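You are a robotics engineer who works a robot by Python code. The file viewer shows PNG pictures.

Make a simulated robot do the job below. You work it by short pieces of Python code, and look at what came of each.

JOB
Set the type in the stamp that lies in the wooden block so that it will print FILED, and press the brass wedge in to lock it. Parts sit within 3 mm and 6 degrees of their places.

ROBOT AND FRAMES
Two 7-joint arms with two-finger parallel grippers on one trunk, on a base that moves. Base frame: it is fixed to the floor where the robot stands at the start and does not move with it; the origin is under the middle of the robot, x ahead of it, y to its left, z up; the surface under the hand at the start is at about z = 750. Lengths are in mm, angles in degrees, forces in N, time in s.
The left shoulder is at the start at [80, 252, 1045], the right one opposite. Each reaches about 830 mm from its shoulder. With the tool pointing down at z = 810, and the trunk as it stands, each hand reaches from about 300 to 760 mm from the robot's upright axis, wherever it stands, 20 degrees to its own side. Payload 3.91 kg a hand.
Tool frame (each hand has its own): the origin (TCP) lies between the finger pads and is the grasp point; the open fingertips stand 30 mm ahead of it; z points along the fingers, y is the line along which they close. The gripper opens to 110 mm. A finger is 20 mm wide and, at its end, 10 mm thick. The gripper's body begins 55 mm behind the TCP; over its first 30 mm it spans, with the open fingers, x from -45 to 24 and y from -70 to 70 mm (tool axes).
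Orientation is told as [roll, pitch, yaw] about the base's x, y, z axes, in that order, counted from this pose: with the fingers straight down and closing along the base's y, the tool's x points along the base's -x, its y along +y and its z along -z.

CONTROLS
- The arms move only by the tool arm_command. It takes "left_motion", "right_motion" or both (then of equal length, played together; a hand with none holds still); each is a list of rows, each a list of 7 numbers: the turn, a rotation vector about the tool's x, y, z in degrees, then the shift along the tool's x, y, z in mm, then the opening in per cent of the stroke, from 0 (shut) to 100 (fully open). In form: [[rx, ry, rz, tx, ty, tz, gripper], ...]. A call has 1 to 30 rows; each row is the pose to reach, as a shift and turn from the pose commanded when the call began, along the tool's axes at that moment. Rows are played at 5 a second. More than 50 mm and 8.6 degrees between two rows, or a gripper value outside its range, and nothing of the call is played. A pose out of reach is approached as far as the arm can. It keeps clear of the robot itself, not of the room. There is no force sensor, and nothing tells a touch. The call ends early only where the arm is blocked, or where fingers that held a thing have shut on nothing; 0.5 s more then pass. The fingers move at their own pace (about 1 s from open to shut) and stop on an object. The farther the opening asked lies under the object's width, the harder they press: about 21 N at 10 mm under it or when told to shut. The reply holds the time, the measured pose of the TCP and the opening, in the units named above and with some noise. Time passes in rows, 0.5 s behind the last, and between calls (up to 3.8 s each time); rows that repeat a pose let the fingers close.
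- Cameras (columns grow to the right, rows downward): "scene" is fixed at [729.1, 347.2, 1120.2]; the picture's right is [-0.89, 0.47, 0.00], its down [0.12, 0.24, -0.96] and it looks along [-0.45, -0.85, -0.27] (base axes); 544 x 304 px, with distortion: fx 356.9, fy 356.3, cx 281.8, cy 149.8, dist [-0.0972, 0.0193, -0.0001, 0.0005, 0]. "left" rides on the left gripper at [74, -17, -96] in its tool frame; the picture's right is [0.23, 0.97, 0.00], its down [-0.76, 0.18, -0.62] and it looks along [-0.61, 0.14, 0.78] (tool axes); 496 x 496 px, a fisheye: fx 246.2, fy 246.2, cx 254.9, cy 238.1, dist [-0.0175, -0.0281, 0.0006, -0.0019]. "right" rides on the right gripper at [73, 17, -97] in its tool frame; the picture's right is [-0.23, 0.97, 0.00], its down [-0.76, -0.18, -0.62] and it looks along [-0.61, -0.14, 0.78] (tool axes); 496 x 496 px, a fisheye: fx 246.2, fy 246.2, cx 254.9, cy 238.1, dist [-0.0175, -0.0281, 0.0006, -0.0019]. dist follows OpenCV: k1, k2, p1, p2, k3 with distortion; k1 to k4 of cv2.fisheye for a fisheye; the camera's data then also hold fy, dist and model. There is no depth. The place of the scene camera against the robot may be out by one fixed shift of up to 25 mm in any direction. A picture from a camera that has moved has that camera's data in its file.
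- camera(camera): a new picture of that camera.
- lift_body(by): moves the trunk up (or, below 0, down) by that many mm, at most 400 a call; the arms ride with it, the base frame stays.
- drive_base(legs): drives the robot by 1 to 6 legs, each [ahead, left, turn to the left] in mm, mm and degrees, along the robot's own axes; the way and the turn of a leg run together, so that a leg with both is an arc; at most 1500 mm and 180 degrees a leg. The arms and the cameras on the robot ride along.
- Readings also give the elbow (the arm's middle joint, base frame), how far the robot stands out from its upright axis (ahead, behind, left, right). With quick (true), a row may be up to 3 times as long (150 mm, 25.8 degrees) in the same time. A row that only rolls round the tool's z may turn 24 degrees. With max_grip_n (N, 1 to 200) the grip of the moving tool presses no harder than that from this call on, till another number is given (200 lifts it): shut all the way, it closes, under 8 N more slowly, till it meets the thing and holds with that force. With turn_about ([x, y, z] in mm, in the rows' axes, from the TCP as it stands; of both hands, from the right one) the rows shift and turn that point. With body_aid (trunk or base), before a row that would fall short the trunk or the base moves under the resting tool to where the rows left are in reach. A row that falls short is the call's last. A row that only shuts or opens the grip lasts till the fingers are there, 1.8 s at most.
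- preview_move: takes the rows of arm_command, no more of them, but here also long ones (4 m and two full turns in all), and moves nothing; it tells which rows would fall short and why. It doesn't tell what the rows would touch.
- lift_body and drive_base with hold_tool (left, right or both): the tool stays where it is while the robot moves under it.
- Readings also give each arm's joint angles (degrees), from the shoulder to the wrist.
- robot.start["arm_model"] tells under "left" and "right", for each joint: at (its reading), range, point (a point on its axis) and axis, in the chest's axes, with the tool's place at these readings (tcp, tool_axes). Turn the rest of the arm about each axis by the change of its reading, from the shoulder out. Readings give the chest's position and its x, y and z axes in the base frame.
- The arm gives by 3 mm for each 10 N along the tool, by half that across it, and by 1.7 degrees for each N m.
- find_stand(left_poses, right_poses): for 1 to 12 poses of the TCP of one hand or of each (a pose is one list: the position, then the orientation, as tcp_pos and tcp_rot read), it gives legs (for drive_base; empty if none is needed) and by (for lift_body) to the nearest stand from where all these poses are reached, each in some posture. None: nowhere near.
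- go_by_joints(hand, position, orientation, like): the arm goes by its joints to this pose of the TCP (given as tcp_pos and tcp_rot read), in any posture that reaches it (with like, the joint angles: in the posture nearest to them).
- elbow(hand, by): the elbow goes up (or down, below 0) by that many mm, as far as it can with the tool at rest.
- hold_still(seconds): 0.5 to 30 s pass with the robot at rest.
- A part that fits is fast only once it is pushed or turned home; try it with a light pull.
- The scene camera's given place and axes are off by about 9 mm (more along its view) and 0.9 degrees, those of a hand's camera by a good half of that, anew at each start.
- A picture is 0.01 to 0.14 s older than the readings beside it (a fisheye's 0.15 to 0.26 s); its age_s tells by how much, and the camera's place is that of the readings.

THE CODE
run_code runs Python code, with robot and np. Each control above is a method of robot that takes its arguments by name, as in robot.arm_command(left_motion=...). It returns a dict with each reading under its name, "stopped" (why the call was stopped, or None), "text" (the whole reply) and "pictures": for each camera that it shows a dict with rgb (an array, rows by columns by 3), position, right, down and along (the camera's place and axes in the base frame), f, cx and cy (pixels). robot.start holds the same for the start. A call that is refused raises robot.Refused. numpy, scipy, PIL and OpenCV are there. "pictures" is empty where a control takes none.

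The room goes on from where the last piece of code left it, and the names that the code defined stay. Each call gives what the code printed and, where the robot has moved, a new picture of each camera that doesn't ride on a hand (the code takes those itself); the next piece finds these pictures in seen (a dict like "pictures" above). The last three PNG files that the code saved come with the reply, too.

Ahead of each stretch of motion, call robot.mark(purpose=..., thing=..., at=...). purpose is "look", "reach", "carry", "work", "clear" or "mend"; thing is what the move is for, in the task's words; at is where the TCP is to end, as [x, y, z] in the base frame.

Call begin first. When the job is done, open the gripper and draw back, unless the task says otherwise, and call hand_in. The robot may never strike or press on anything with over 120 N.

Request:
begin()

```text
The code runs in /workdir/runs/start0.
time_s: 0.0
left_tcp_pos: [431.5, -5.5, 1079.9]
left_tcp_rot: [0.0, -0.1, 0.0]
left_opening: 109.9
left_joint angles: [141.2, 9.3, -71.6, 91.0, -70.8, 110.0, -92.0]
left_elbow: [389.1, 277.6, 1157.9]
right_tcp_pos: [381.2, -485.4, 1108.1]
right_tcp_rot: [0.0, -0.1, 0.0]
right_opening: 110.0
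right_joint angles: [37.5, 114.9, 19.2, 99.9, 119.9, -106.8, 17.8]
right_elbow: [98.9, -550.8, 1194.5]
trunk travel left (down, up): [-306.0, 208.0]
robot x, y, heading: [1.7, -2.5, -0.2]
stands out: [487.0, 315.0, 344.0, 623.0]
chest position: [64.2, -0.6, 1055.7]
chest axes: [[0.836, 0.0, -0.5487], [0.0, 1.0, 0.0], [0.5487, 0.0, 0.836]]
at 0 s; pictures: scene
```

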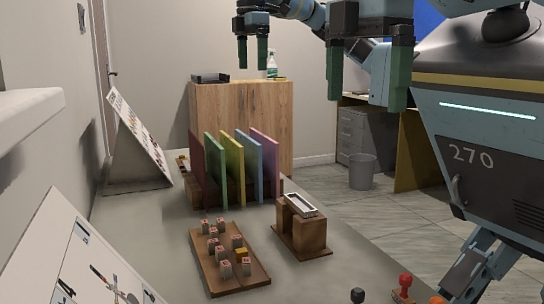

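```python
from PIL import Image
import cv2
print(robot.start.keys())
print(robot.start['arm_model'])
def save(p,name,s=2):
    im=Image.fromarray(np.asarray(p['rgb']).astype(np.uint8))
    im=im.resize((int(im.width*s),int(im.height*s)),Image.LANCZOS); im.save(name)
P={}
for c in ['scene','left','right']:
    r=robot.camera(camera=c)
    p=r['pictures'][c]; P[c]=p
    print({k:v for k,v in p.items() if k!='rgb'})
    save(p,c+'.png',3 if c=='scene' else 2)
```

```text
dict_keys(['stopped', 'text', 'time_s', 'left_tcp_pos', 'left_tcp_rot', 'left_opening', 'left_joint angles', 'left_elbow', 'right_tcp_pos', 'right_tcp_rot', 'right_opening', 'right_joint angles', 'right_elbow', 'trunk travel left (down, up)', 'robot x, y, heading', 'stands out', 'chest position', 'chest axes', 'pictures', 'arm_model'])
{'left': {'at': [141.21, 9.32, -71.64, 90.95, -70.77, 109.98, -92.02], 'range': [[-66.0, 170.0], [-23.0, 147.0], [-147.0, 147.0], [2.0, 144.0], [-164.0, 164.0], [-115.0, 115.0], [-172.0, 172.0]], 'point': [[20.0, 182.0, 0.0], [20.0, 252.0, 0.0], [81.7, 268.2, 76.8], [221.2, 277.8, 265.5], [224.0, 189.9, 318.6], [190.7, -6.3, 382.2], [220.9, -6.3, 336.2]], 'axis': [[0.0, -1.0, 0.0], [-0.7795, 0.0, 0.6264], [-0.6181, -0.1619, -0.7692], [0.7718, -0.3108, -0.5548], [0.1594, 0.9391, -0.3043], [0.8355, 0.0358, 0.5484], [-0.5487, 0.0001, 0.836]], 'slides': [False, False, False, False, False, False, False], 'tcp': [295.0, -6.3, 223.4], 'tool_axes': [[-0.836, -0.0006, -0.5487], [-0.0004, 1.0, -0.0004], [0.5487, -0.0001, -0.836]]}, 'right': {'at': [37.5, 114.92, 19.18, 99.92, 119.87, -106.77, 17.77], 'range': [[-66.0, 170.0], [-23.0, 147.0], [-147.0, 147.0], [2.0, 144.0], [-164.0, 164.0], [-115.0, 115.0], [-172.0, 172.0]], 'point': [[20.0, -182.0, 0.0], [20.0, -252.0, 0.0], [-5.6, -342.5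, 33.4], [-48.3, -549.7, 135.6], [6.3, -547.0, 222.6], [132.4, -485.9, 377.5], [162.6, -485.9, 331.5]], 'axis': [[0.0, -1.0, 0.0], [-0.7933, 0.0, -0.6088], [-0.2565, -0.9069, 0.3343], [-0.7821, 0.398, 0.4795], [0.6036, 0.2926, 0.7417], [0.2552, -0.9522, 0.168], [0.5491, -0.0003, -0.8357]], 'slides': [False, False, False, False, False, False, False], 'tcp': [236.8, -485.9, 218.7], 'tool_axes': [[-0.8357, -0.0003, -0.5491], [-0.0001, 1.0, -0.0004], [0.5491, -0.0003, -0.8357]]}}
{'position': array([ 729.1,  347.2, 1120.2]), 'right': array([-0.8853,  0.465 ,  0.    ]), 'down': array([ 0.1241,  0.2362, -0.9637]), 'along': array([-0.4482, -0.8532, -0.2668]), 'f': 356.9, 'cx': 281.8, 'cy': 149.8, 'fy': 356.3, 'dist': array([-0.0972,  0.0193, -0.0001,  0.0005,  0.    ]), 'model': 'radial', 'age_s': 0.083}
{'position': array([ 357.7,  -22.8, 1177.8]), 'right': array([-0.2273,  0.9738, -0.    ]), 'down': array([0.7617, 0.1778, 0.623 ]), 'along': array([ 0.6067,  0.1415, -0.7822]), 'f': 246.2, 'cx': 254.9, 'cy': 238.1, 'fy': 246.2, 'dist': array([-0.0175, -0.0281,  0.0006, -0.0019]), 'model': 'fisheye', 'age_s': 0.226}
{'position': array([ 308.2, -468.7, 1206.8]), 'right': array([ 0.2267,  0.9739, -0.    ]), 'down': array([ 0.7617, -0.1773,  0.6233]), 'along': array([ 0.607 , -0.1414, -0.7819]), 'f': 246.2, 'cx': 254.9, 'cy': 238.1, 'fy': 246.2, 'dist': array([-0.0175, -0.0281,  0.0006, -0.0019]), 'model': 'fisheye', 'age_s': 0.182}
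at 0 s; pictures: scene.png, left.png, right.png
```

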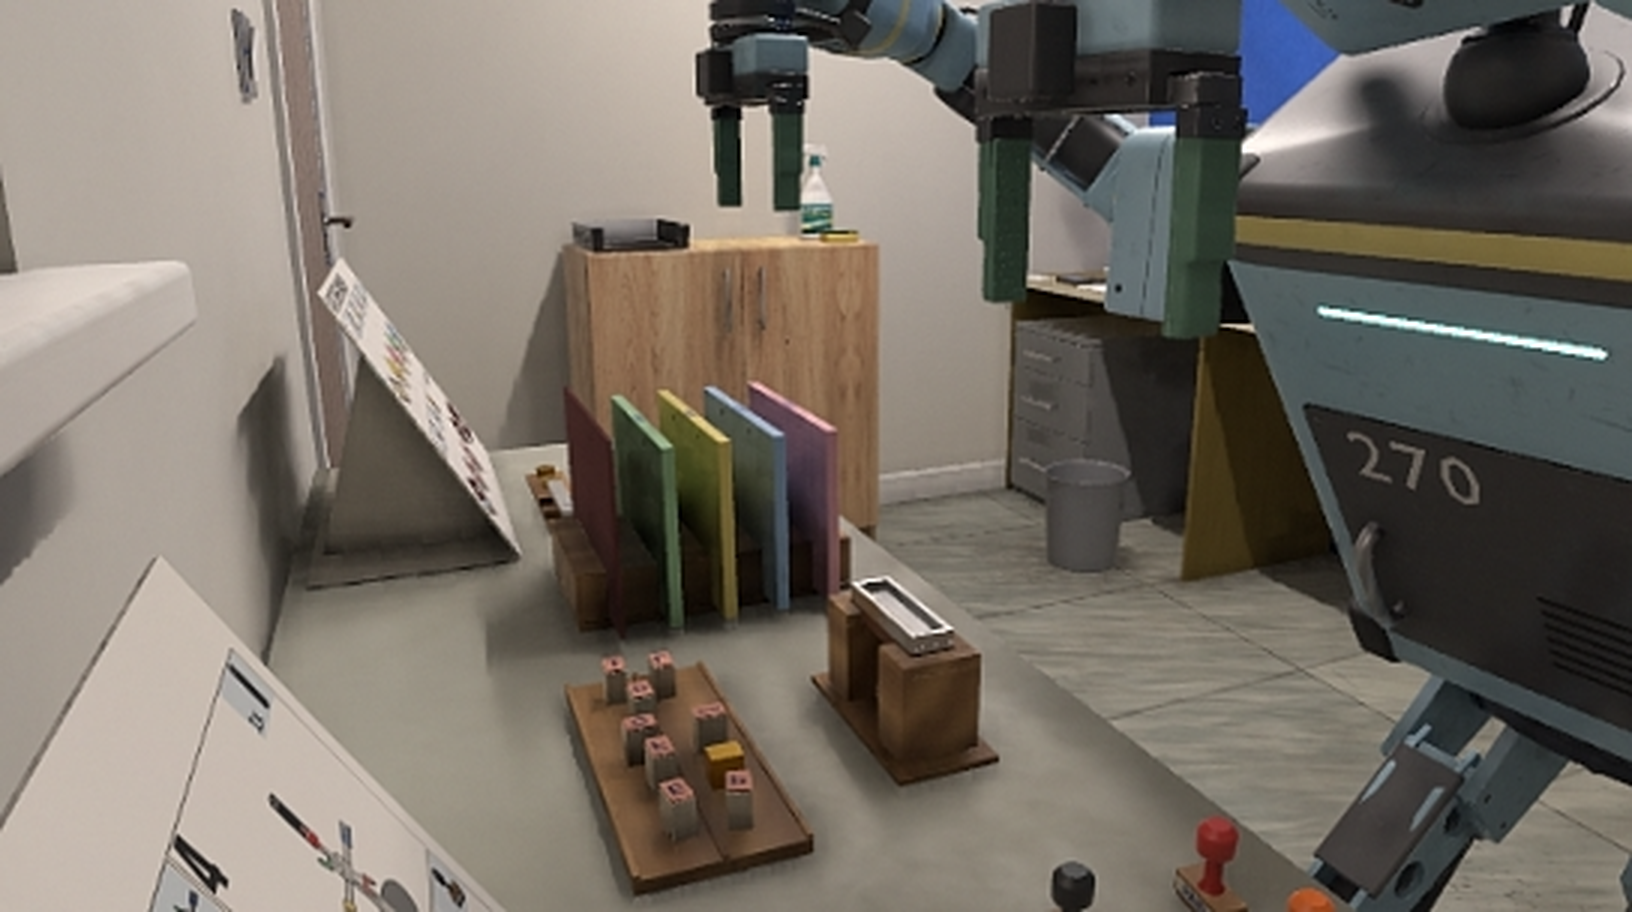

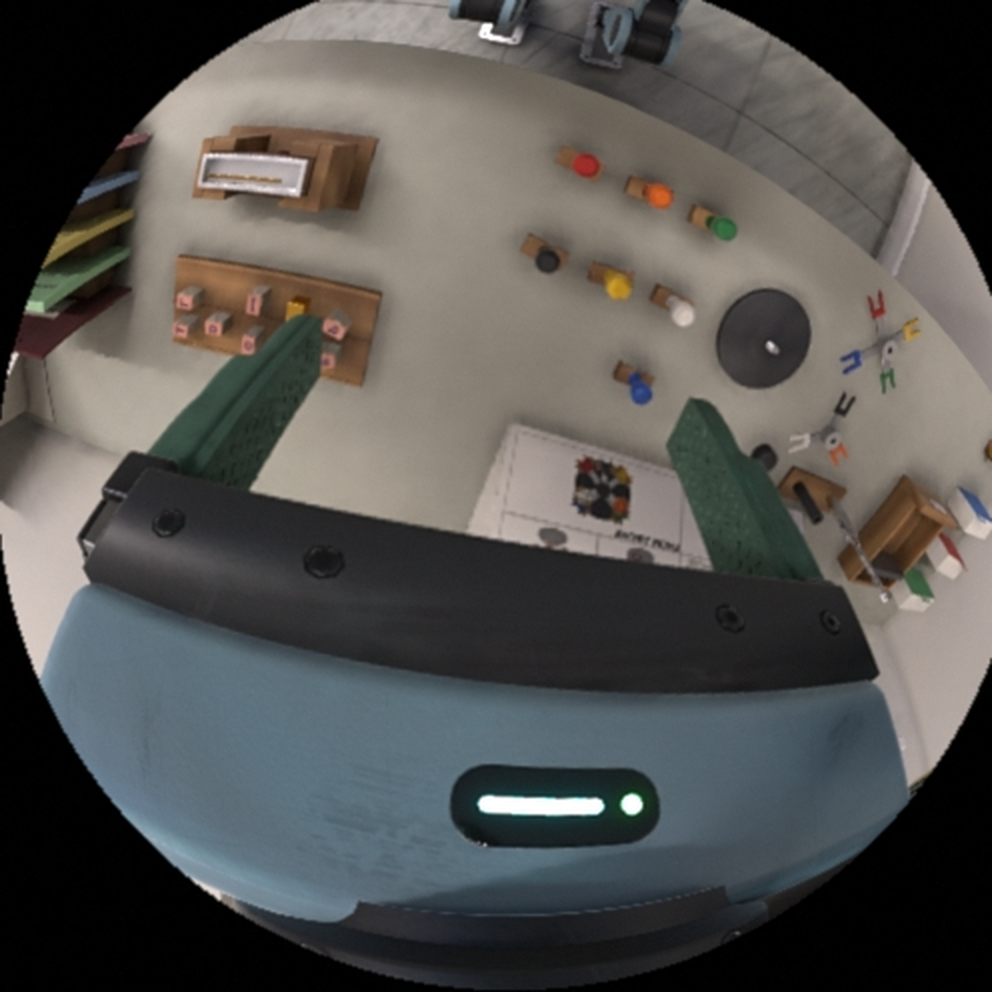

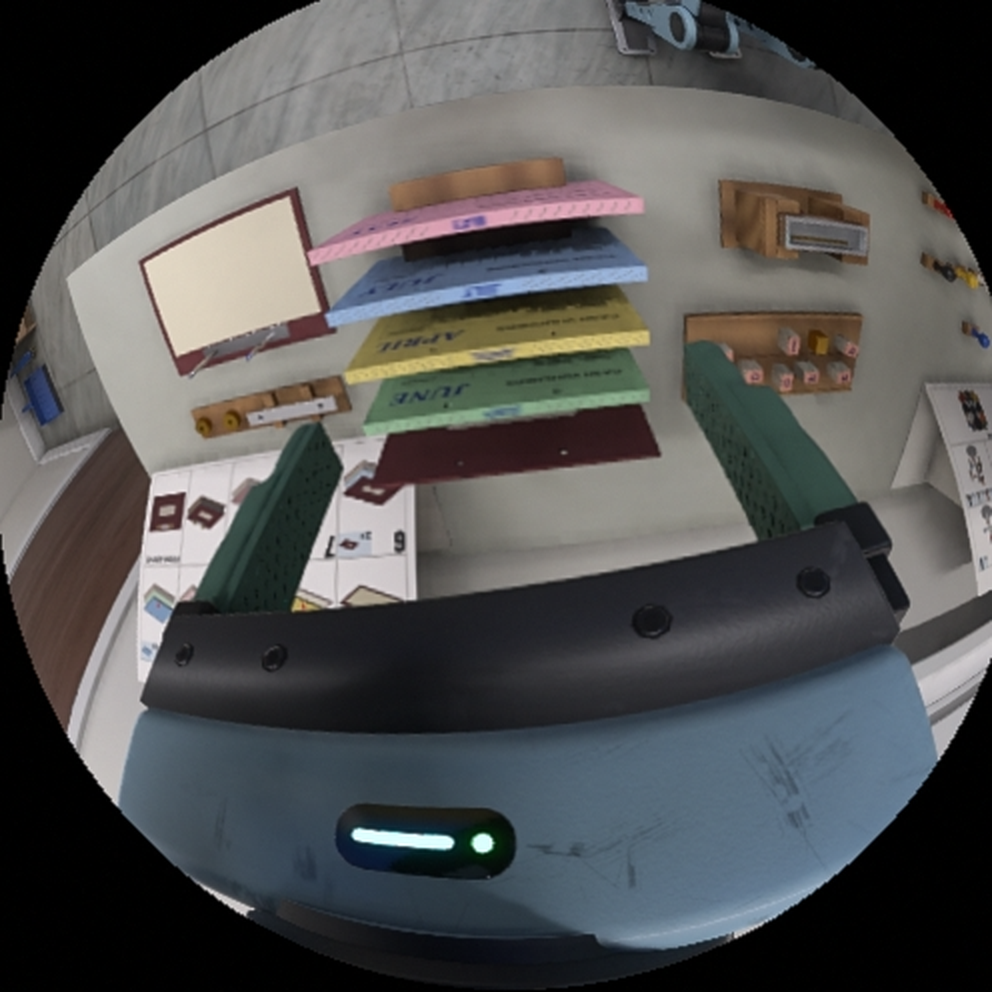

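```python
from scipy.spatial.transform import Rotation as Rot
def camR(p): return np.stack([p['right'],p['down'],p['along']],1)
def proj(p,X):
    X=np.asarray(X,float); sh=X.shape[:-1]
    q=(X.reshape(-1,3)-p['position'])@camR(p)
    d=p['dist']
    if p['model']=='fisheye':
        r=np.hypot(q[:,0],q[:,1]); th=np.arctan2(r,q[:,2])
        td=th*(1+d[0]*th**2+d[1]*th**4+d[2]*th**6+d[3]*th**8)
        s=td/np.maximum(r,1e-9); x=q[:,0]*s; y=q[:,1]*s
    else:
        a=q[:,0]/q[:,2]; b=q[:,1]/q[:,2]; r2=a*a+b*b
        k=1+d[0]*r2+d[1]*r2**2+d[4]*r2**3
        x=a*k+2*d[2]*a*b+d[3]*(r2+2*a*a); y=b*k+d[2]*(r2+2*b*b)+2*d[3]*a*b
    return np.stack([p['f']*x+p['cx'],p['fy']*y+p['cy']],1).reshape(sh+(2,))
def ray(p,uv):
    K=np.array([[p['f'],0,p['cx']],[0,p['fy'],p['cy']],[0,0,1]])
    pts=np.array(uv,float).reshape(-1,1,2)
    if p['model']=='fisheye':
        x=(pts[:,0,0]-p['cx'])/p['f']; y=(pts[:,0,1]-p['cy'])/p['fy']; td=np.hypot(x,y); th=td.copy(); d=p['dist']
        for i in range(30):
            th=td/(1+d[0]*th**2+d[1]*th**4+d[2]*th**6+d[3]*th**8)
        v=np.stack([np.sin(th)*x/td,np.sin(th)*y/td,np.cos(th)],1)
    else:
        u=cv2.undistortPoints(pts,K,np.array(p['dist']))[:,0]
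        v=np.c_[u,np.ones(len(u))]
    v=v@camR(p).T
    v/=np.linalg.norm(v,axis=1)[:,None]
    return v[0] if np.ndim(uv)==1 else v
def onz(p,uv,z):
    v=np.atleast_2d(ray(p,uv)); t=(z-p['position'][2])/v[:,2]
    o=p['position']+v*t[:,None]
    return o[0] if np.ndim(uv)==1 else o
def tri(obs):
    A=np.zeros((3,3));b=np.zeros(3)
    for p,uv in obs:
        v=ray(p,uv); M=np.eye(3)-np.outer(v,v); A+=M; b+=M@p['position']
    X=np.linalg.solve(A,b)
    return X,[np.round(proj(p,X)-uv,1) for p,uv in obs]
def top(p,z,x0,x1,y0,y1,s=4,grid=20):
    # robot's view: up=+x, left=+y
    xs=np.arange(x1,x0,-1/s); ys=np.arange(y1,y0,-1/s)
    XX,YY=np.meshgrid(xs,ys,indexing='ij')
    uv=proj(p,np.stack([XX,YY,np.full_like(XX,z)],-1)).astype(np.float32)
    im=cv2.remap(np.asarray(p['rgb']).astype(np.uint8),uv[...,0],uv[...,1],cv2.INTER_CUBIC)
    im=np.ascontiguousarray(im)
    if grid:
        for x in range(int(np.ceil(x0/grid)*grid),int(x1),grid):
            r=int(round((x1-x)*s)); cv2.line(im,(0,r),(12,r),(255,255,0),1); cv2.putText(im,str(x),(14,r+4),0,0.4,(255,255,0),1)
            for y in range(int(np.ceil(y0/grid)*grid),int(y1),grid):
                c=int(round((y1-y)*s)); cv2.circle(im,(c,r),1,(0,255,255),-1)
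        for y in range(int(np.ceil(y0/grid)*grid),int(y1),grid):
            c=int(round((y1-y)*s)); cv2.line(im,(c,0),(c,10),(255,255,0),1); cv2.putText(im,str(y),(c-16,22),0,0.4,(255,255,0),1)
    return im
def crop(p,u0,v0,u1,v1,s=8,step=10):
    im=cv2.resize(np.asarray(p['rgb']).astype(np.uint8)[v0:v1,u0:u1],None,fx=s,fy=s,interpolation=cv2.INTER_CUBIC)
    for u in range(int(np.ceil(u0/step)*step),u1,step):
        c=int((u-u0+.5)*s); cv2.line(im,(c,0),(c,8),(255,255,0),1); cv2.putText(im,str(u),(c-12,20),0,0.4,(255,255,0),1)
    for v in range(int(np.ceil(v0/step)*step),v1,step):
        r=int((v-v0+.5)*s); cv2.line(im,(0,r),(8,r),(255,255,0),1); cv2.putText(im,str(v),(10,r+4),0,0.4,(255,255,0),1)
    return im
def sv(im,n): Image.fromarray(im).save(n)
def avgpic(c,n=6):
    ps=[robot.camera(camera=c)['pictures'][c] for i in range(n)]
    p=dict(ps[-1]); p['rgb']=np.clip(np.mean([q['rgb'].astype(float) for q in ps],0)+.5,0,255).astype(np.uint8)
    for k in ['position','right','down','along']: p[k]=np.mean([q[k] for q in ps],0)
    return p
P0={c:avgpic(c) for c in ['scene','left','right']}
sv(crop(P0['scene'],175,180,345,304,8),'a.png')
sv(crop(P0['left'],75,50,205,205,7),'b.png')
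sv(crop(P0['right'],335,80,450,205,8),'c.png')
print(robot.camera(camera='scene')['text'])
```

```text
taken
at 0 s; pictures: a.png, b.png, c.png
```

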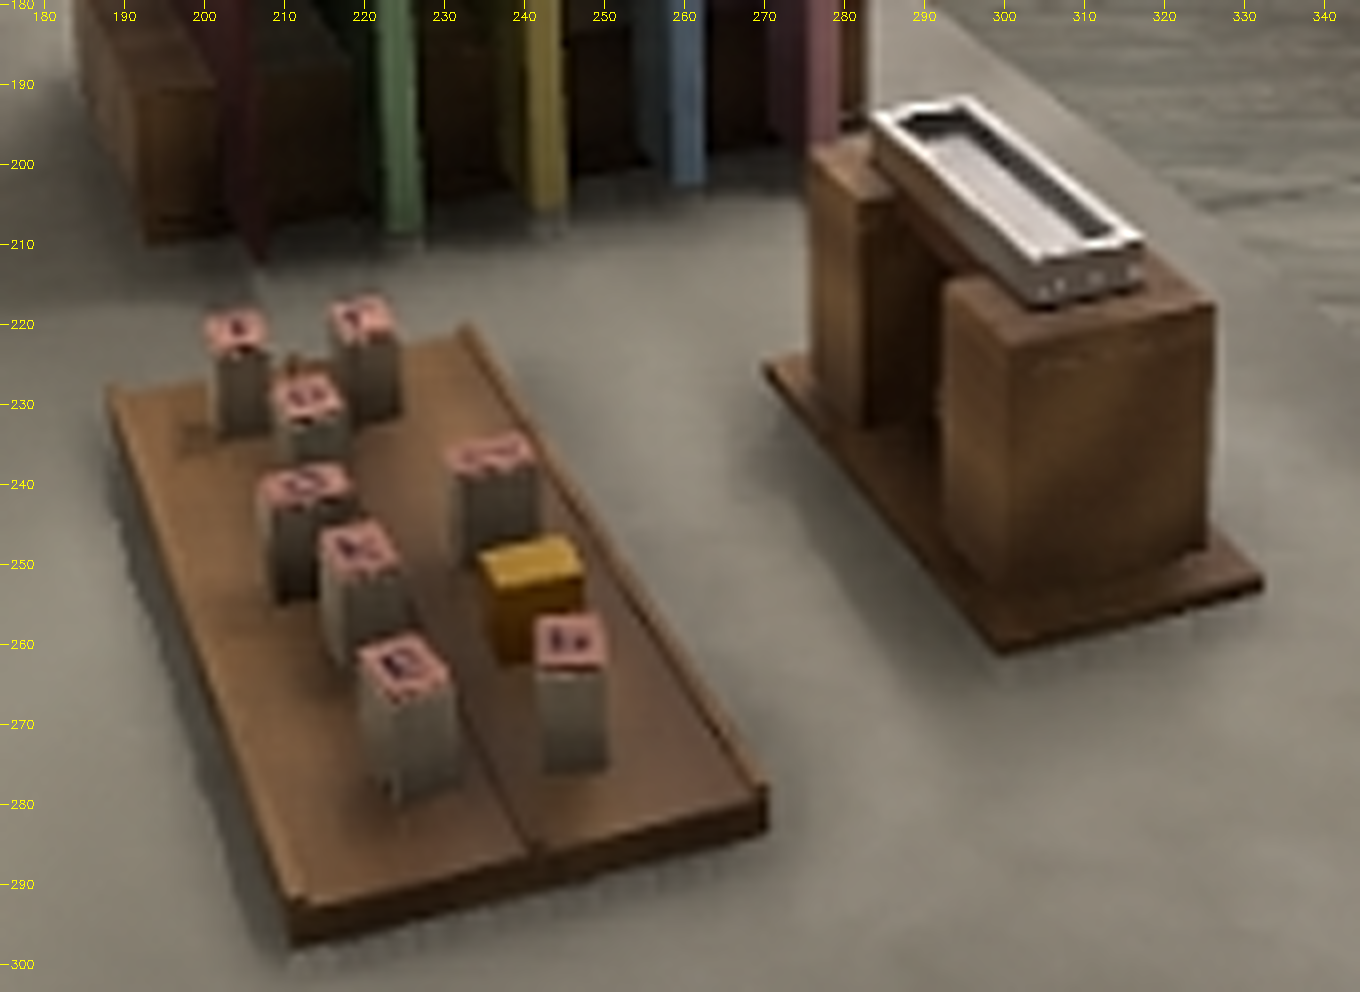

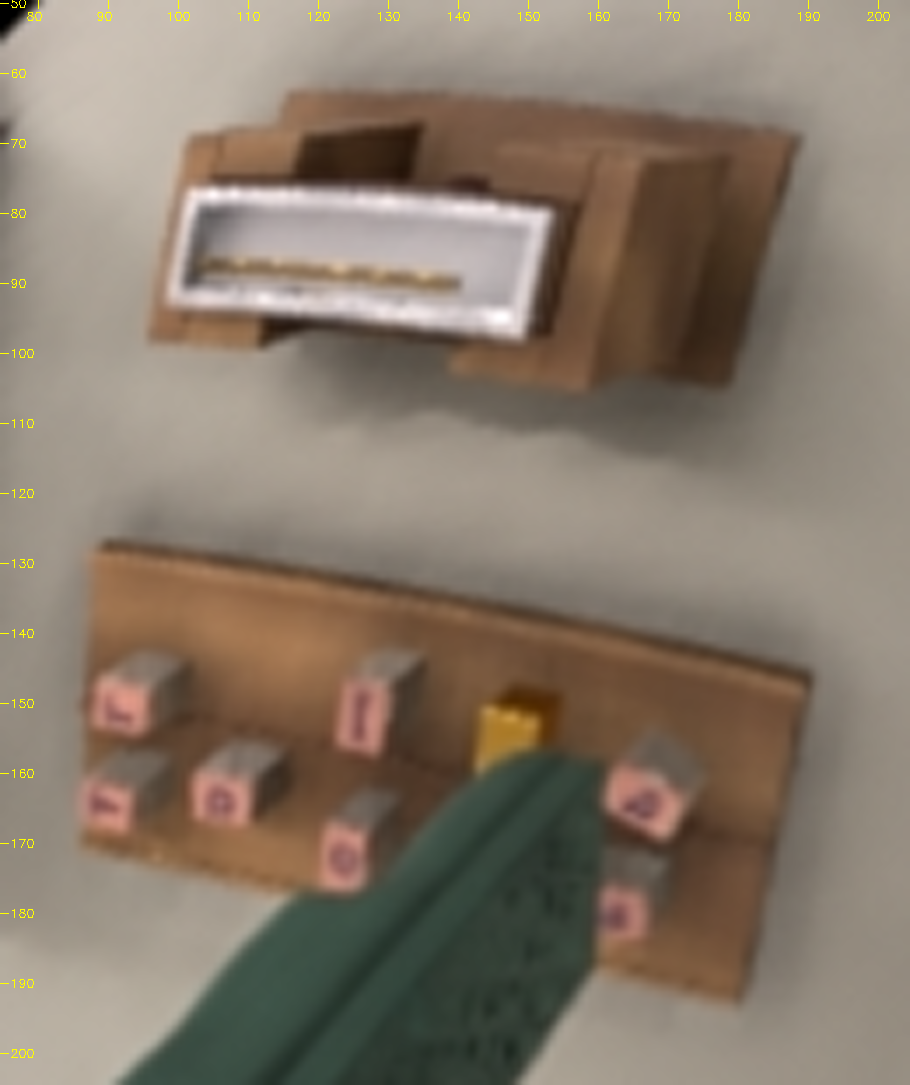

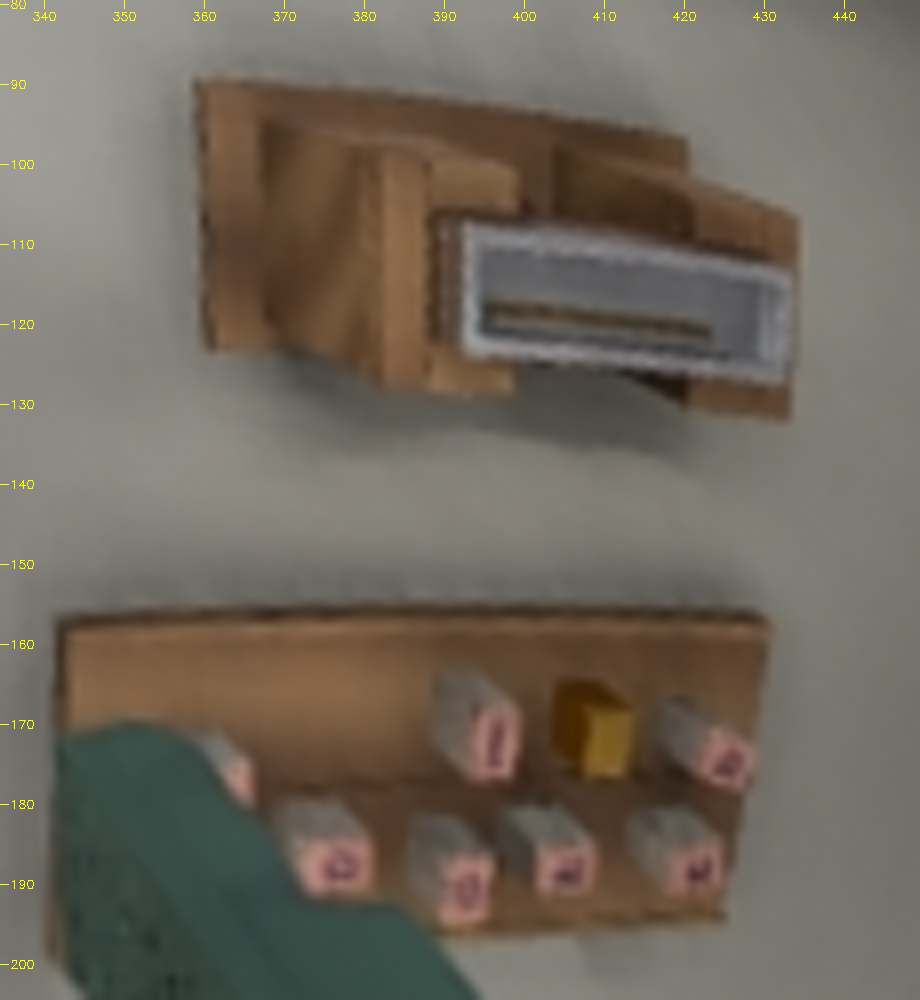

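```python
S,L,R=P0['scene'],P0['left'],P0['right']
def cs(x,y): return (175+x/8-.5,180+y/8-.5)
def cl(x,y): return (75+x/7-.5,50+y/7-.5)
def cr(x,y): return (335+x/8-.5,80+y/8-.5)
pts={'st -x-y':(cs(968,97),cl(190,185),cr(462,220)),
'st -x+y':(cs(1146,240),cl(555,208),cr(792,272)),
'st +x+y':(cs(1030,263),cl(528,340),cr(785,383)),
'st +x-y':(cs(868,113),cl(165,303),cr(463,356)),
'I':(cs(492,453),cl(364,713),cr(497,742)),
'P':(cs(571,640),cl(643,802),cr(727,760)),
'D':(cs(308,396),cl(222,798),cr(338,866)),
'O':(cs(305,486),cl(345,856),cr(467,889)),
'tray -x+y':(cs(768,785),cl(811,680),cr(772,622)),
'tray -x-y':(cs(467,323),cl(95,548),cr(60,622)),
'base -x+y':(cs(1264,575),cl(803,132),cr(688,138)),
}
for k,(a,b,c) in pts.items():
    X,e=tri([(S,a),(L,b),(R,c)]); X2,e2=tri([(L,b),(R,c)])
    print(k,X.round(1),e,X2.round(1),e2)
```

```text
st -x-y [ 377.7 -257.6  835.2] [array([0.5, 0. ]), array([-1.2,  3.3]), array([-0.3, -2.7])] [ 377.3 -257.2  835.2] [array([-0.9,  3. ]), array([-0.1, -2.9])]
st -x+y [ 386.4 -161.4  835.9] [array([-0.1, -0.1]), array([-0.9,  3.3]), array([-0.1, -2.7])] [ 386.5 -161.6  836.1] [array([-1.1,  3.3]), array([-0.1, -2.7])]
st +x+y [ 415.5 -164.2  834.9] [array([0.3, 0.1]), array([-1.1,  3. ]), array([-0.1, -2.2])] [ 415.3 -163.9  834.7] [array([-0.9,  2.9]), array([-0.1, -2.3])]
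st +x-y [ 406.9 -260.1  835.8] [array([ 0.2, -0.1]), array([-0.9,  3.5]), array([-0.3, -3.3])] [ 406.7 -260.   836.3] [array([-1. ,  3.4]), array([-0.2, -3.3])]
I [ 526.1 -222.9  786.1] [array([ 0.4, -0.3]), array([-0.5,  3.1]), array([-0.6, -2.5])] [ 525.1 -222.9  787.6] [array([-0.8,  2.9]), array([-0.2, -2.6])]
P [ 540.2 -141.1  786.2] [array([ 0.1, -0.4]), array([-0.3,  2.6]), array([-0.4, -2.1])] [ 539.5 -141.5  787.6] [array([-0.7,  2.5]), array([-0.2, -2.1])]
D [ 556.  -270.8  785.6] [array([ 0.4, -0.3]), array([-0.4,  3.1]), array([-0.6, -2.7])] [ 554.8 -270.7  787.3] [array([-0.8,  2.9]), array([-0.3, -2.8])]
O [ 569.5 -229.8  785.1] [array([ 0.5, -0.4]), array([-0.3,  3.1]), array([-0.6, -2.5])] [ 568.1 -229.8  787. ] [array([-0.8,  2.8]), array([-0.2, -2.6])]
tray -x+y [ 510.6 -107.   761.4] [array([0.5, 0.1]), array([-1. ,  2.8]), array([-0.2, -2. ])] [ 510.3 -106.7  761.4] [array([-0.8,  2.6]), array([-0.1, -2.2])]
tray -x-y [ 490.7 -336.1  759.8] [array([0.7, 0.4]), array([-1.1,  2.8]), array([-0.3, -2.2])] [ 490.2 -335.7  759. ] [array([-0.7,  2.4]), array([-0.2, -2.6])]
base -x+y [ 368.  -133.   756.2] [array([0.3, 0. ]), array([-1.1,  2.6]), array([-0.1, -2. ])] [ 367.8 -132.8  756. ] [array([-0.9,  2.5]), array([-0. , -2.1])]
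at 0 s; pictures: none, as the robot has not moved
```

```python
a=top(L,786,480,620,-350,-100,5); b=top(R,786,480,620,-350,-100,5); c=top(S,786,480,620,-350,-100,5)
sv(a,'a.png');sv(b,'b.png');sv(c,'c.png')
# folders
for k,(s_,r_) in {'pink':((834/3,428/3),(643/2,205/2)),'green':((668/3,447/3),(648/2,395/2)),'red':((612/3,445/3),(660/2,456/2))}.items():
    print(k,tri([(S,s_),(R,r_)]))
```

```text
pink (array([ 353.01030122, -396.34517179,  907.53657368]), [array([-1.5, -0.1]), array([ 0.9, -2.7])])
green (array([ 487.4900904 , -409.27193835,  907.02386967]), [array([-1.4, -0.6]), array([ 0.5, -2.4])])
red (array([ 533.3660406 , -405.13877652,  916.88098394]), [array([-2.2, -1.3]), array([ 0.6, -3.6])])
at 0 s; pictures: a.png, b.png, c.png
```

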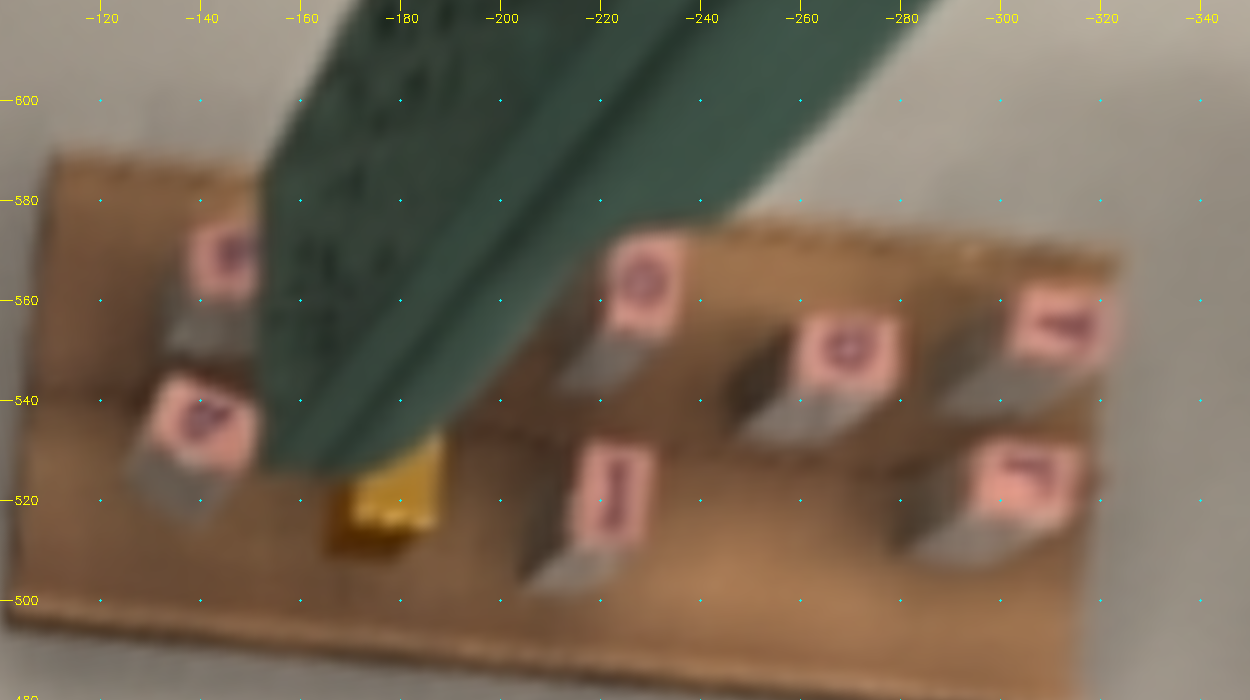

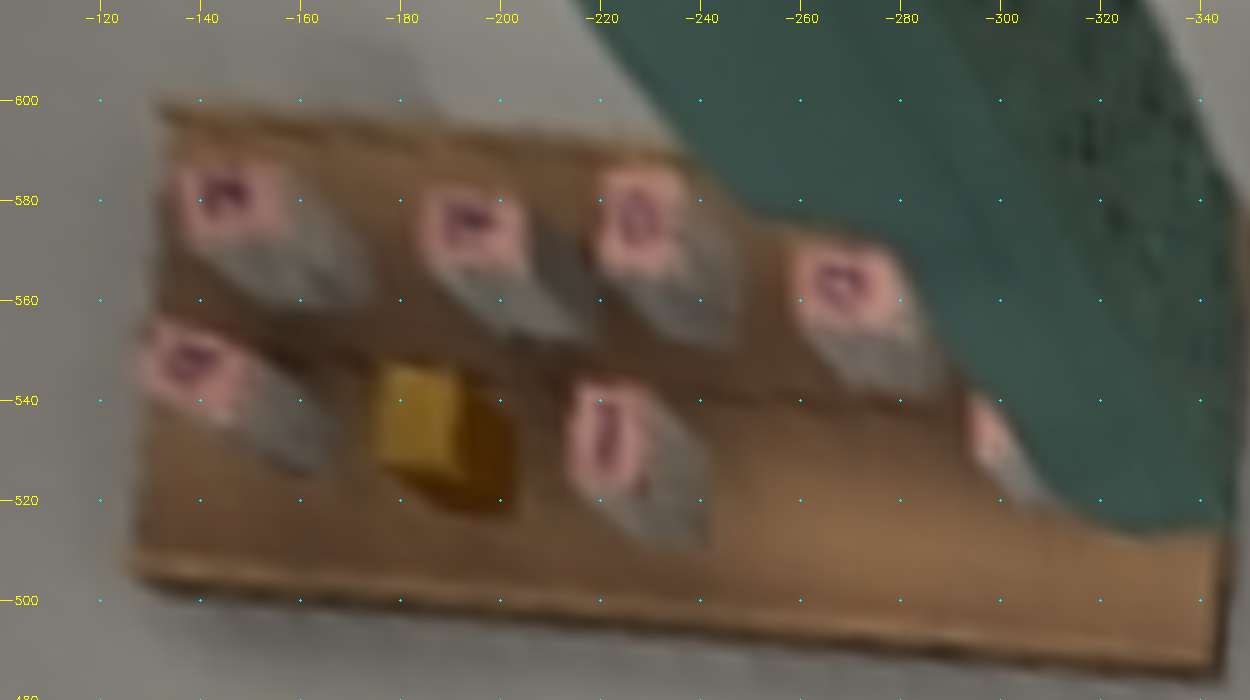

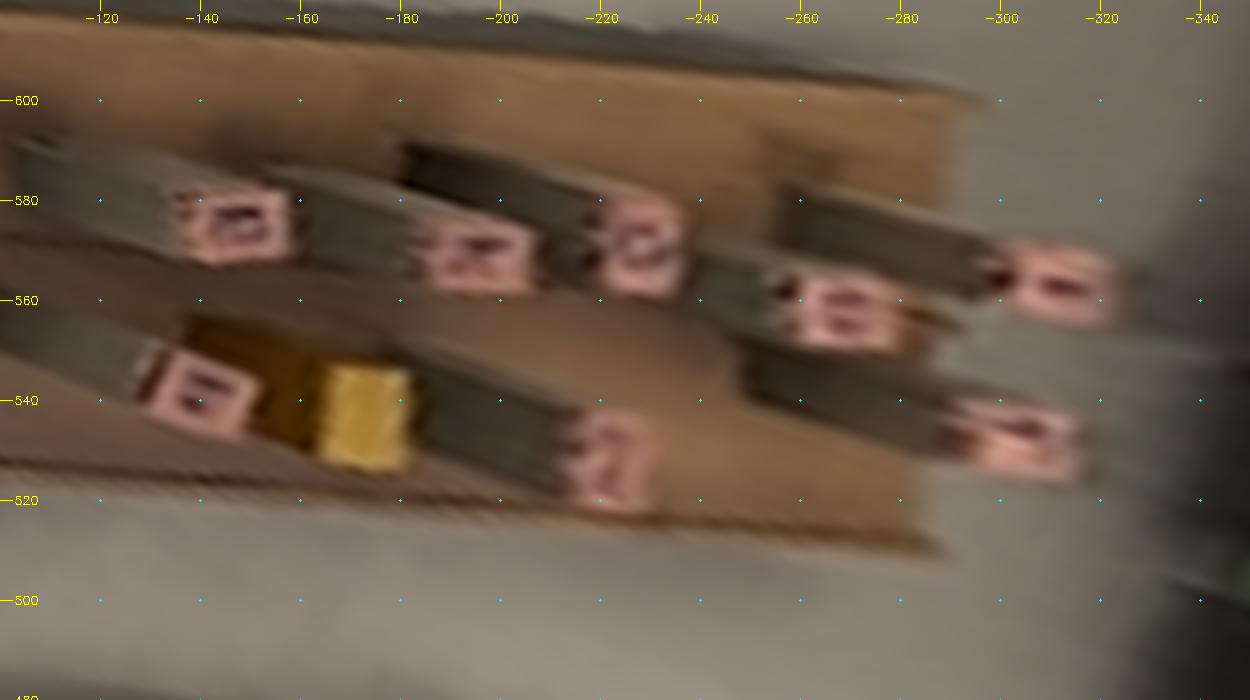

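```python
from scipy.interpolate import CubicSpline, PchipInterpolator
R0=np.diag([-1.,1,-1])
def RM(rpy): return Rot.from_euler('xyz',rpy,degrees=True).as_matrix()@R0
cmd={'p':np.array(robot.start['right_tcp_pos'],float),'r':np.array([0.,0,0]),'g':100.}
last={'r':robot.start}
def plan(wps,step=40.,astep=7.5,nmin=2,blend=25.):
    # wps: list of (x,y,z,yaw,grip_mm) or with roll,pitch appended ; corners rounded
    Q=[np.r_[cmd['p'],cmd['r'],cmd['g']]]
    for w in wps:
        rp=w[5:7] if len(w)>5 else (0,0)
        Q.append(np.r_[w[:3],rp[0],rp[1],w[3],(Q[-1][6] if w[4] is None else w[4]/1.1)])
    Q=np.array(Q,float)
    def dist(a,b): return max(np.linalg.norm(a[:3]-b[:3])/step,np.linalg.norm(a[3:6]-b[3:6])/astep,1e-6)
    pts=[Q[0]]
    for i in range(1,len(Q)-1):
        l0=np.linalg.norm(Q[i,:3]-Q[i-1,:3]); l1=np.linalg.norm(Q[i+1,:3]-Q[i,:3])
        a=Q[i]+(Q[i-1]-Q[i])*min(.45,blend/max(l0,1e-6)); b=Q[i]+(Q[i+1]-Q[i])*min(.45,blend/max(l1,1e-6))
        for t in np.linspace(0,1,12): pts.append((1-t)**2*a+2*t*(1-t)*Q[i]+t*t*b)
    pts.append(Q[-1]); pts=np.array(pts)
    s=np.r_[0,np.cumsum([dist(pts[i],pts[i+1]) for i in range(len(pts)-1)])]
    n=nmin
    while True:
        k=np.arange(n); w=np.minimum(1,np.minimum((k+1)/2.5,(n-k)/3.))
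        if s[-1]*w.max()/w.sum()<=1: break
        n+=1
    ss=np.cumsum(w)/w.sum()*s[-1]
    T=np.stack([np.interp(ss,s,pts[:,j]) for j in range(7)],1)
    return T
def rows_of(T):
    Rc=RM(cmd['r']); rows=[]
    for q in T:
        rows.append([*map(float,Rot.from_matrix(Rc.T@RM(q[3:6])).as_rotvec(degrees=True)),*map(float,Rc.T@(q[:3]-cmd['p'])),float(np.clip(q[6],0,100))])
    return rows
def show(r):
    print('t',r['time_s'],'stop',r['stopped'],'pos',r['right_tcp_pos'],'rot',r['right_tcp_rot'],'open',r['right_opening'],'| cmd',cmd['p'].round(2),cmd['r'].round(2),'\n  J',r['right_joint angles'],'elbow',r['right_elbow'],'chest',r['chest position'],'base',r['robot x, y, heading'])
def play(T,**kw):
    r=robot.arm_command(right_motion=rows_of(T),**kw)
    cmd['p']=T[-1,:3].copy(); cmd['r']=T[-1,3:6].copy(); cmd['g']=T[-1,6]
    last['r']=r; show(r)
    if r['stopped']: print(r['text'])
    return r
def move(wps,step=40.,astep=7.5,nmin=2,blend=25.,**kw): return play(plan(wps,step,astep,nmin,blend),**kw)
def prev(wps,**kw):
    T=plan(wps,**kw); print(len(T),robot.preview_move(right_motion=rows_of(T))['text'])
V=[]
def snap(n=6):
    p=avgpic('right',n); p['tcp']=np.array(last['r']['right_tcp_pos']); p['rot']=np.array(last['r']['right_tcp_rot']); p['cp']=cmd['p'].copy(); p['cr']=cmd['r'].copy(); p['open']=last['r']['right_opening']
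    V.append(p); Rt=RM(p['rot'])
    print('view',len(V)-1,'cam in tool',(Rt.T@(p['position']-p['tcp'])).round(2))
    return p
snap()
for i in range(4):
    q=robot.camera(camera='right'); print(q.keys(),q['pictures']['right']['position'],q['pictures']['right']['along'])
prev([(440,-235,925,0,70),(560,-220,870,0,40)])
robot.mark(purpose='reach',thing='type on the tray',at=[440,-235,925])
r=move([(440,-235,925,0,70)])
print(r['text'])
p=snap(); save(p,'a.png',2)
```

```text
view 0 cam in tool [ 72.83  16.7  -98.83]
dict_keys(['stopped', 'text', 'taken', 'pictures']) [ 308.2 -468.7 1206.8] [ 0.607  -0.1414 -0.7819]
dict_keys(['stopped', 'text', 'taken', 'pictures']) [ 308.2 -468.7 1206.8] [ 0.607  -0.1414 -0.7819]
dict_keys(['stopped', 'text', 'taken', 'pictures']) [ 308.2 -468.7 1206.8] [ 0.607  -0.1414 -0.7819]
dict_keys(['stopped', 'text', 'taken', 'pictures']) [ 308.2 -468.7 1206.8] [ 0.607  -0.1414 -0.7819]
13 every row is in reach
t 2.5 stop None pos [438.2, -236.8, 926.7] rot [-0.1, -0.1, -0.1] open 71.1 | cmd [ 440. -235.  925.] [0. 0. 0.] 
  J [-8.1, 136.1, 43.8, 121.3, 115.6, -67.7, 58.4] elbow [262.4, -466.6, 1225.4] chest [64.2, -0.7, 1055.3] base [1.7, -2.5, -0.2]
time_s: 2.5
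left_tcp_pos: [431.4, -5.6, 1079.9]
left_tcp_rot: [0.0, -0.1, 0.0]
left_opening: 109.9
left_joint angles: [141.3, 9.3, -71.6, 90.9, -70.7, 110.0, -92.0]
left_elbow: [389.1, 277.6, 1157.9]
right_tcp_pos: [438.2, -236.8, 926.7]
right_tcp_rot: [-0.1, -0.1, -0.1]
right_opening: 71.1
right_joint angles: [-8.1, 136.1, 43.8, 121.3, 115.6, -67.7, 58.4]
right_elbow: [262.4, -466.6, 1225.4]
right joints allow a turn about the tool's z of: [120.0, -230.0]
trunk travel left (down, up): [-306.0, 208.0]
robot x, y, heading: [1.7, -2.5, -0.2]
stands out: [490.0, 315.0, 344.0, 546.0]
chest position: [64.2, -0.7, 1055.3]
chest axes: [[0.8358, 0.0, -0.549], [0.0001, 1.0, 0.0001], [0.549, -0.0001, 0.8358]]
view 1 cam in tool [ 72.86  16.5  -97.26]
at 2 s; pictures: scene, a.png
```

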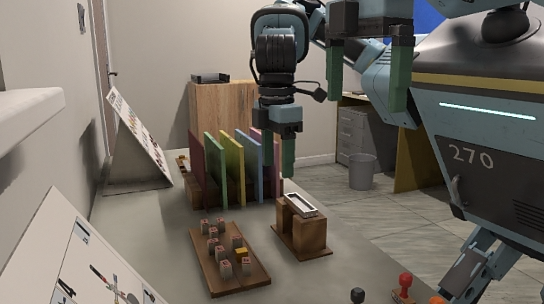

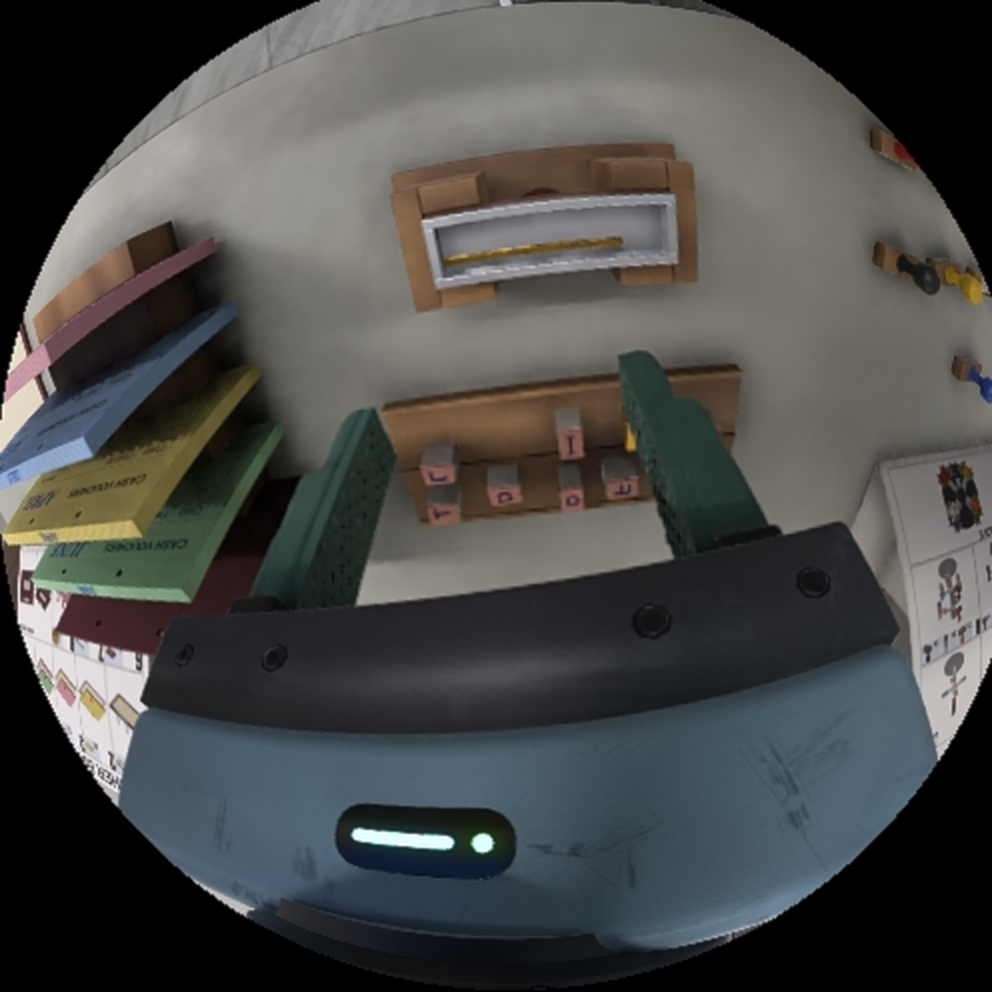

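```python
q=robot.camera(camera='left')['pictures']['left']; print(q['position'])
print(V[1]['position'],V[1]['along'],V[1]['right'])
sv(top(V[1],835,365,435,-275,-150,10,10),'a.png')
sv(top(V[1],786,490,600,-340,-130,6),'b.png')
sv(crop(seen['scene'],220,0,380,200,5),'c.png')
```

```text
[ 357.7  -23.  1177.8]
[ 365.2 -220.  1023.8] [ 0.6085 -0.1436 -0.7805] [ 2.288e-01  9.734e-01 -7.000e-04]
at 2 s; pictures: a.png, b.png, c.png
```

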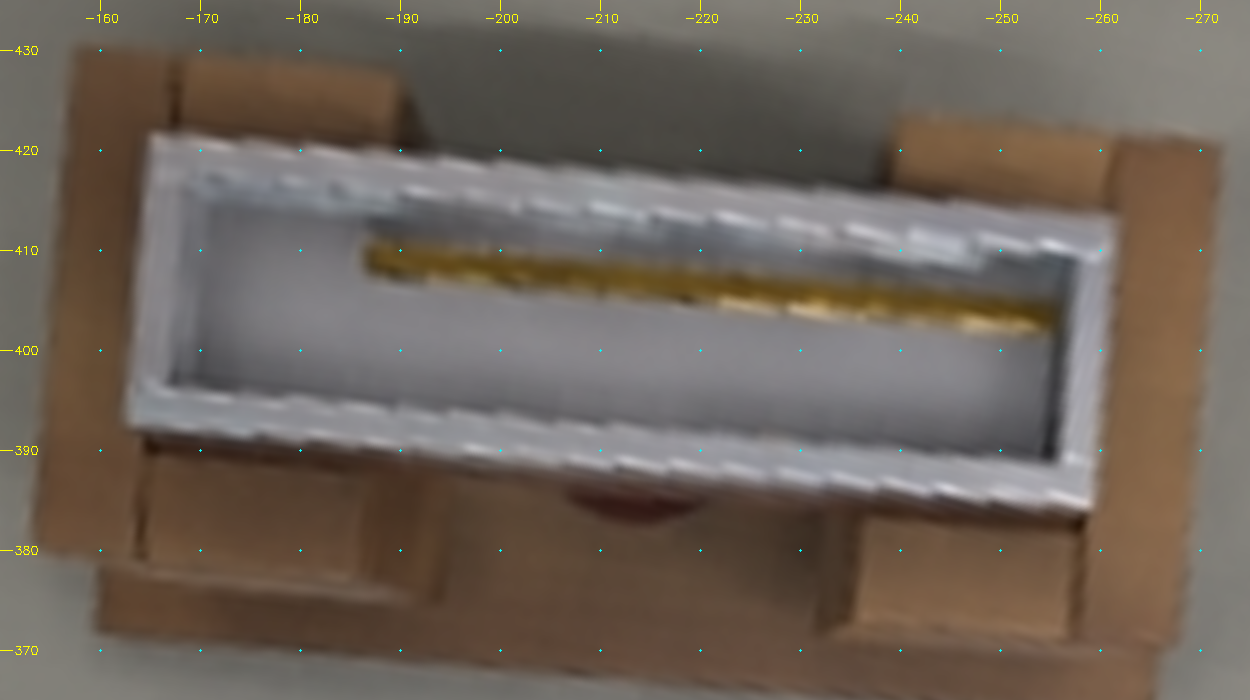

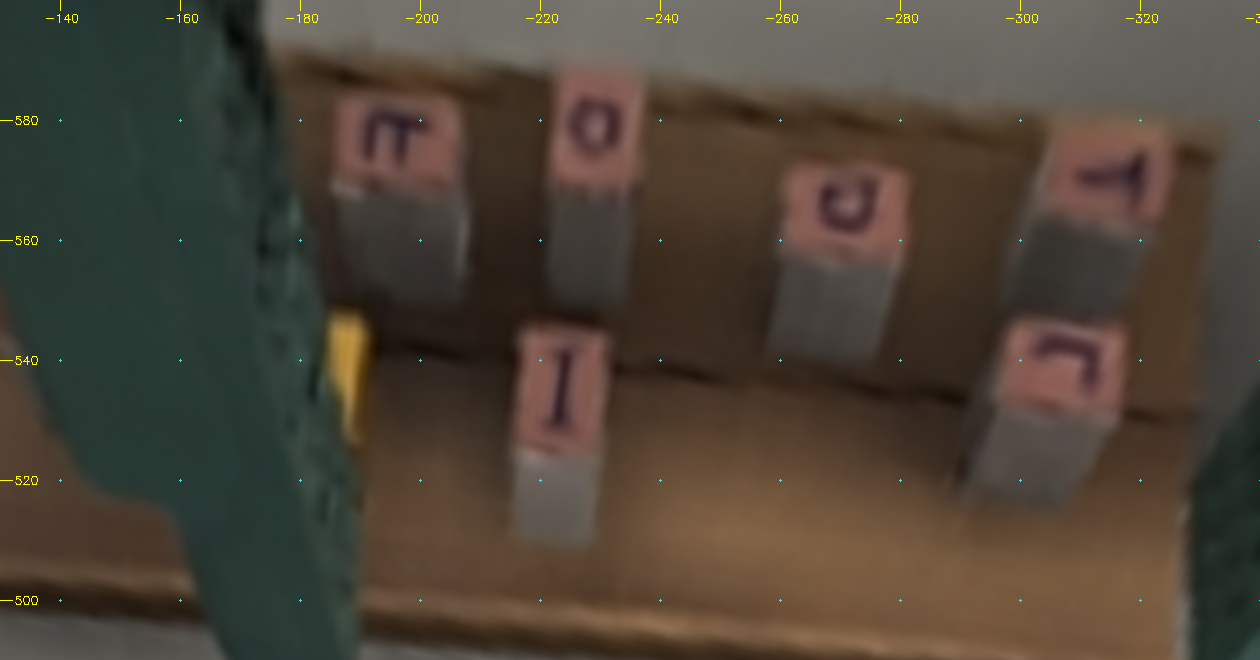

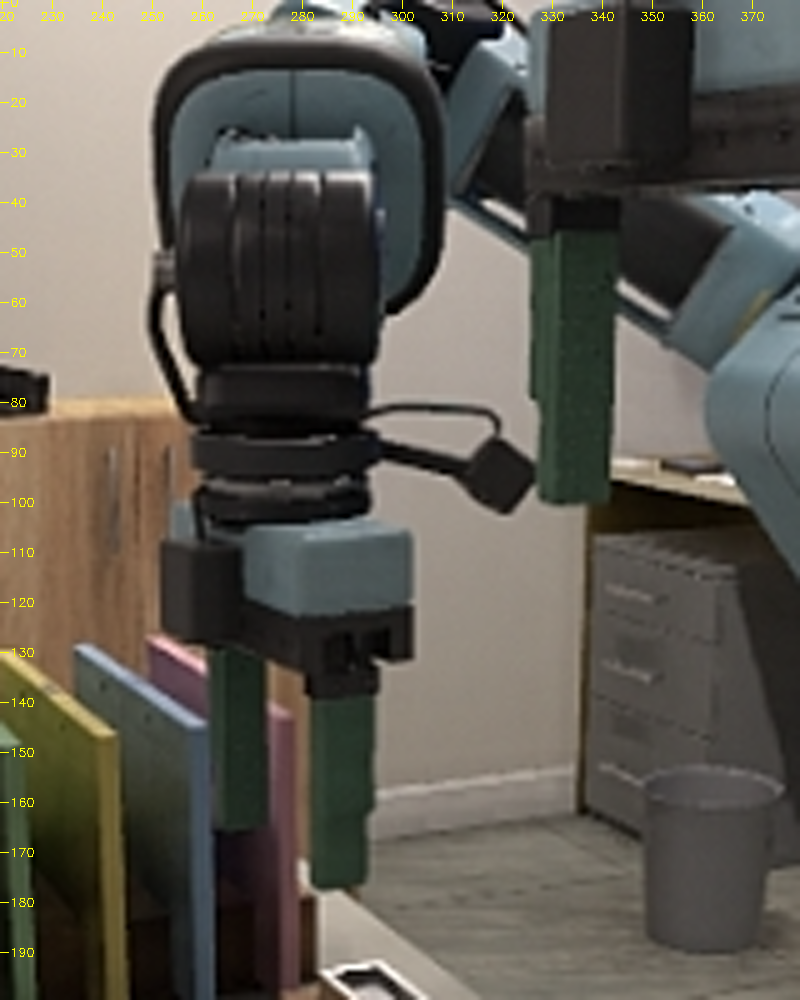

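```python
robot.mark(purpose='reach',thing='type F',at=[568,-195,855])
r=move([(569,-194,853,-4,28)])
p=snap(); save(p,'a.png',2)
sv(top(p,786,500,600,-330,-120,7,10),'b.png')
SC=[]
```

```text
t 4.1 stop None pos [570.3, -193.7, 853.6] rot [-0.1, 0.2, -3.7] open 28.1 | cmd [ 569. -194.  853.] [ 0.  0. -4.] 
  J [-40.7, 146.7, 66.2, 90.0, 103.9, -75.7, 55.8] elbow [363.5, -411.1, 1115.3] chest [64.3, -0.7, 1056.0] base [1.7, -2.5, -0.2]
view 2 cam in tool [ 72.26  17.82 -98.68]
at 4 s; pictures: scene, a.png, b.png
```

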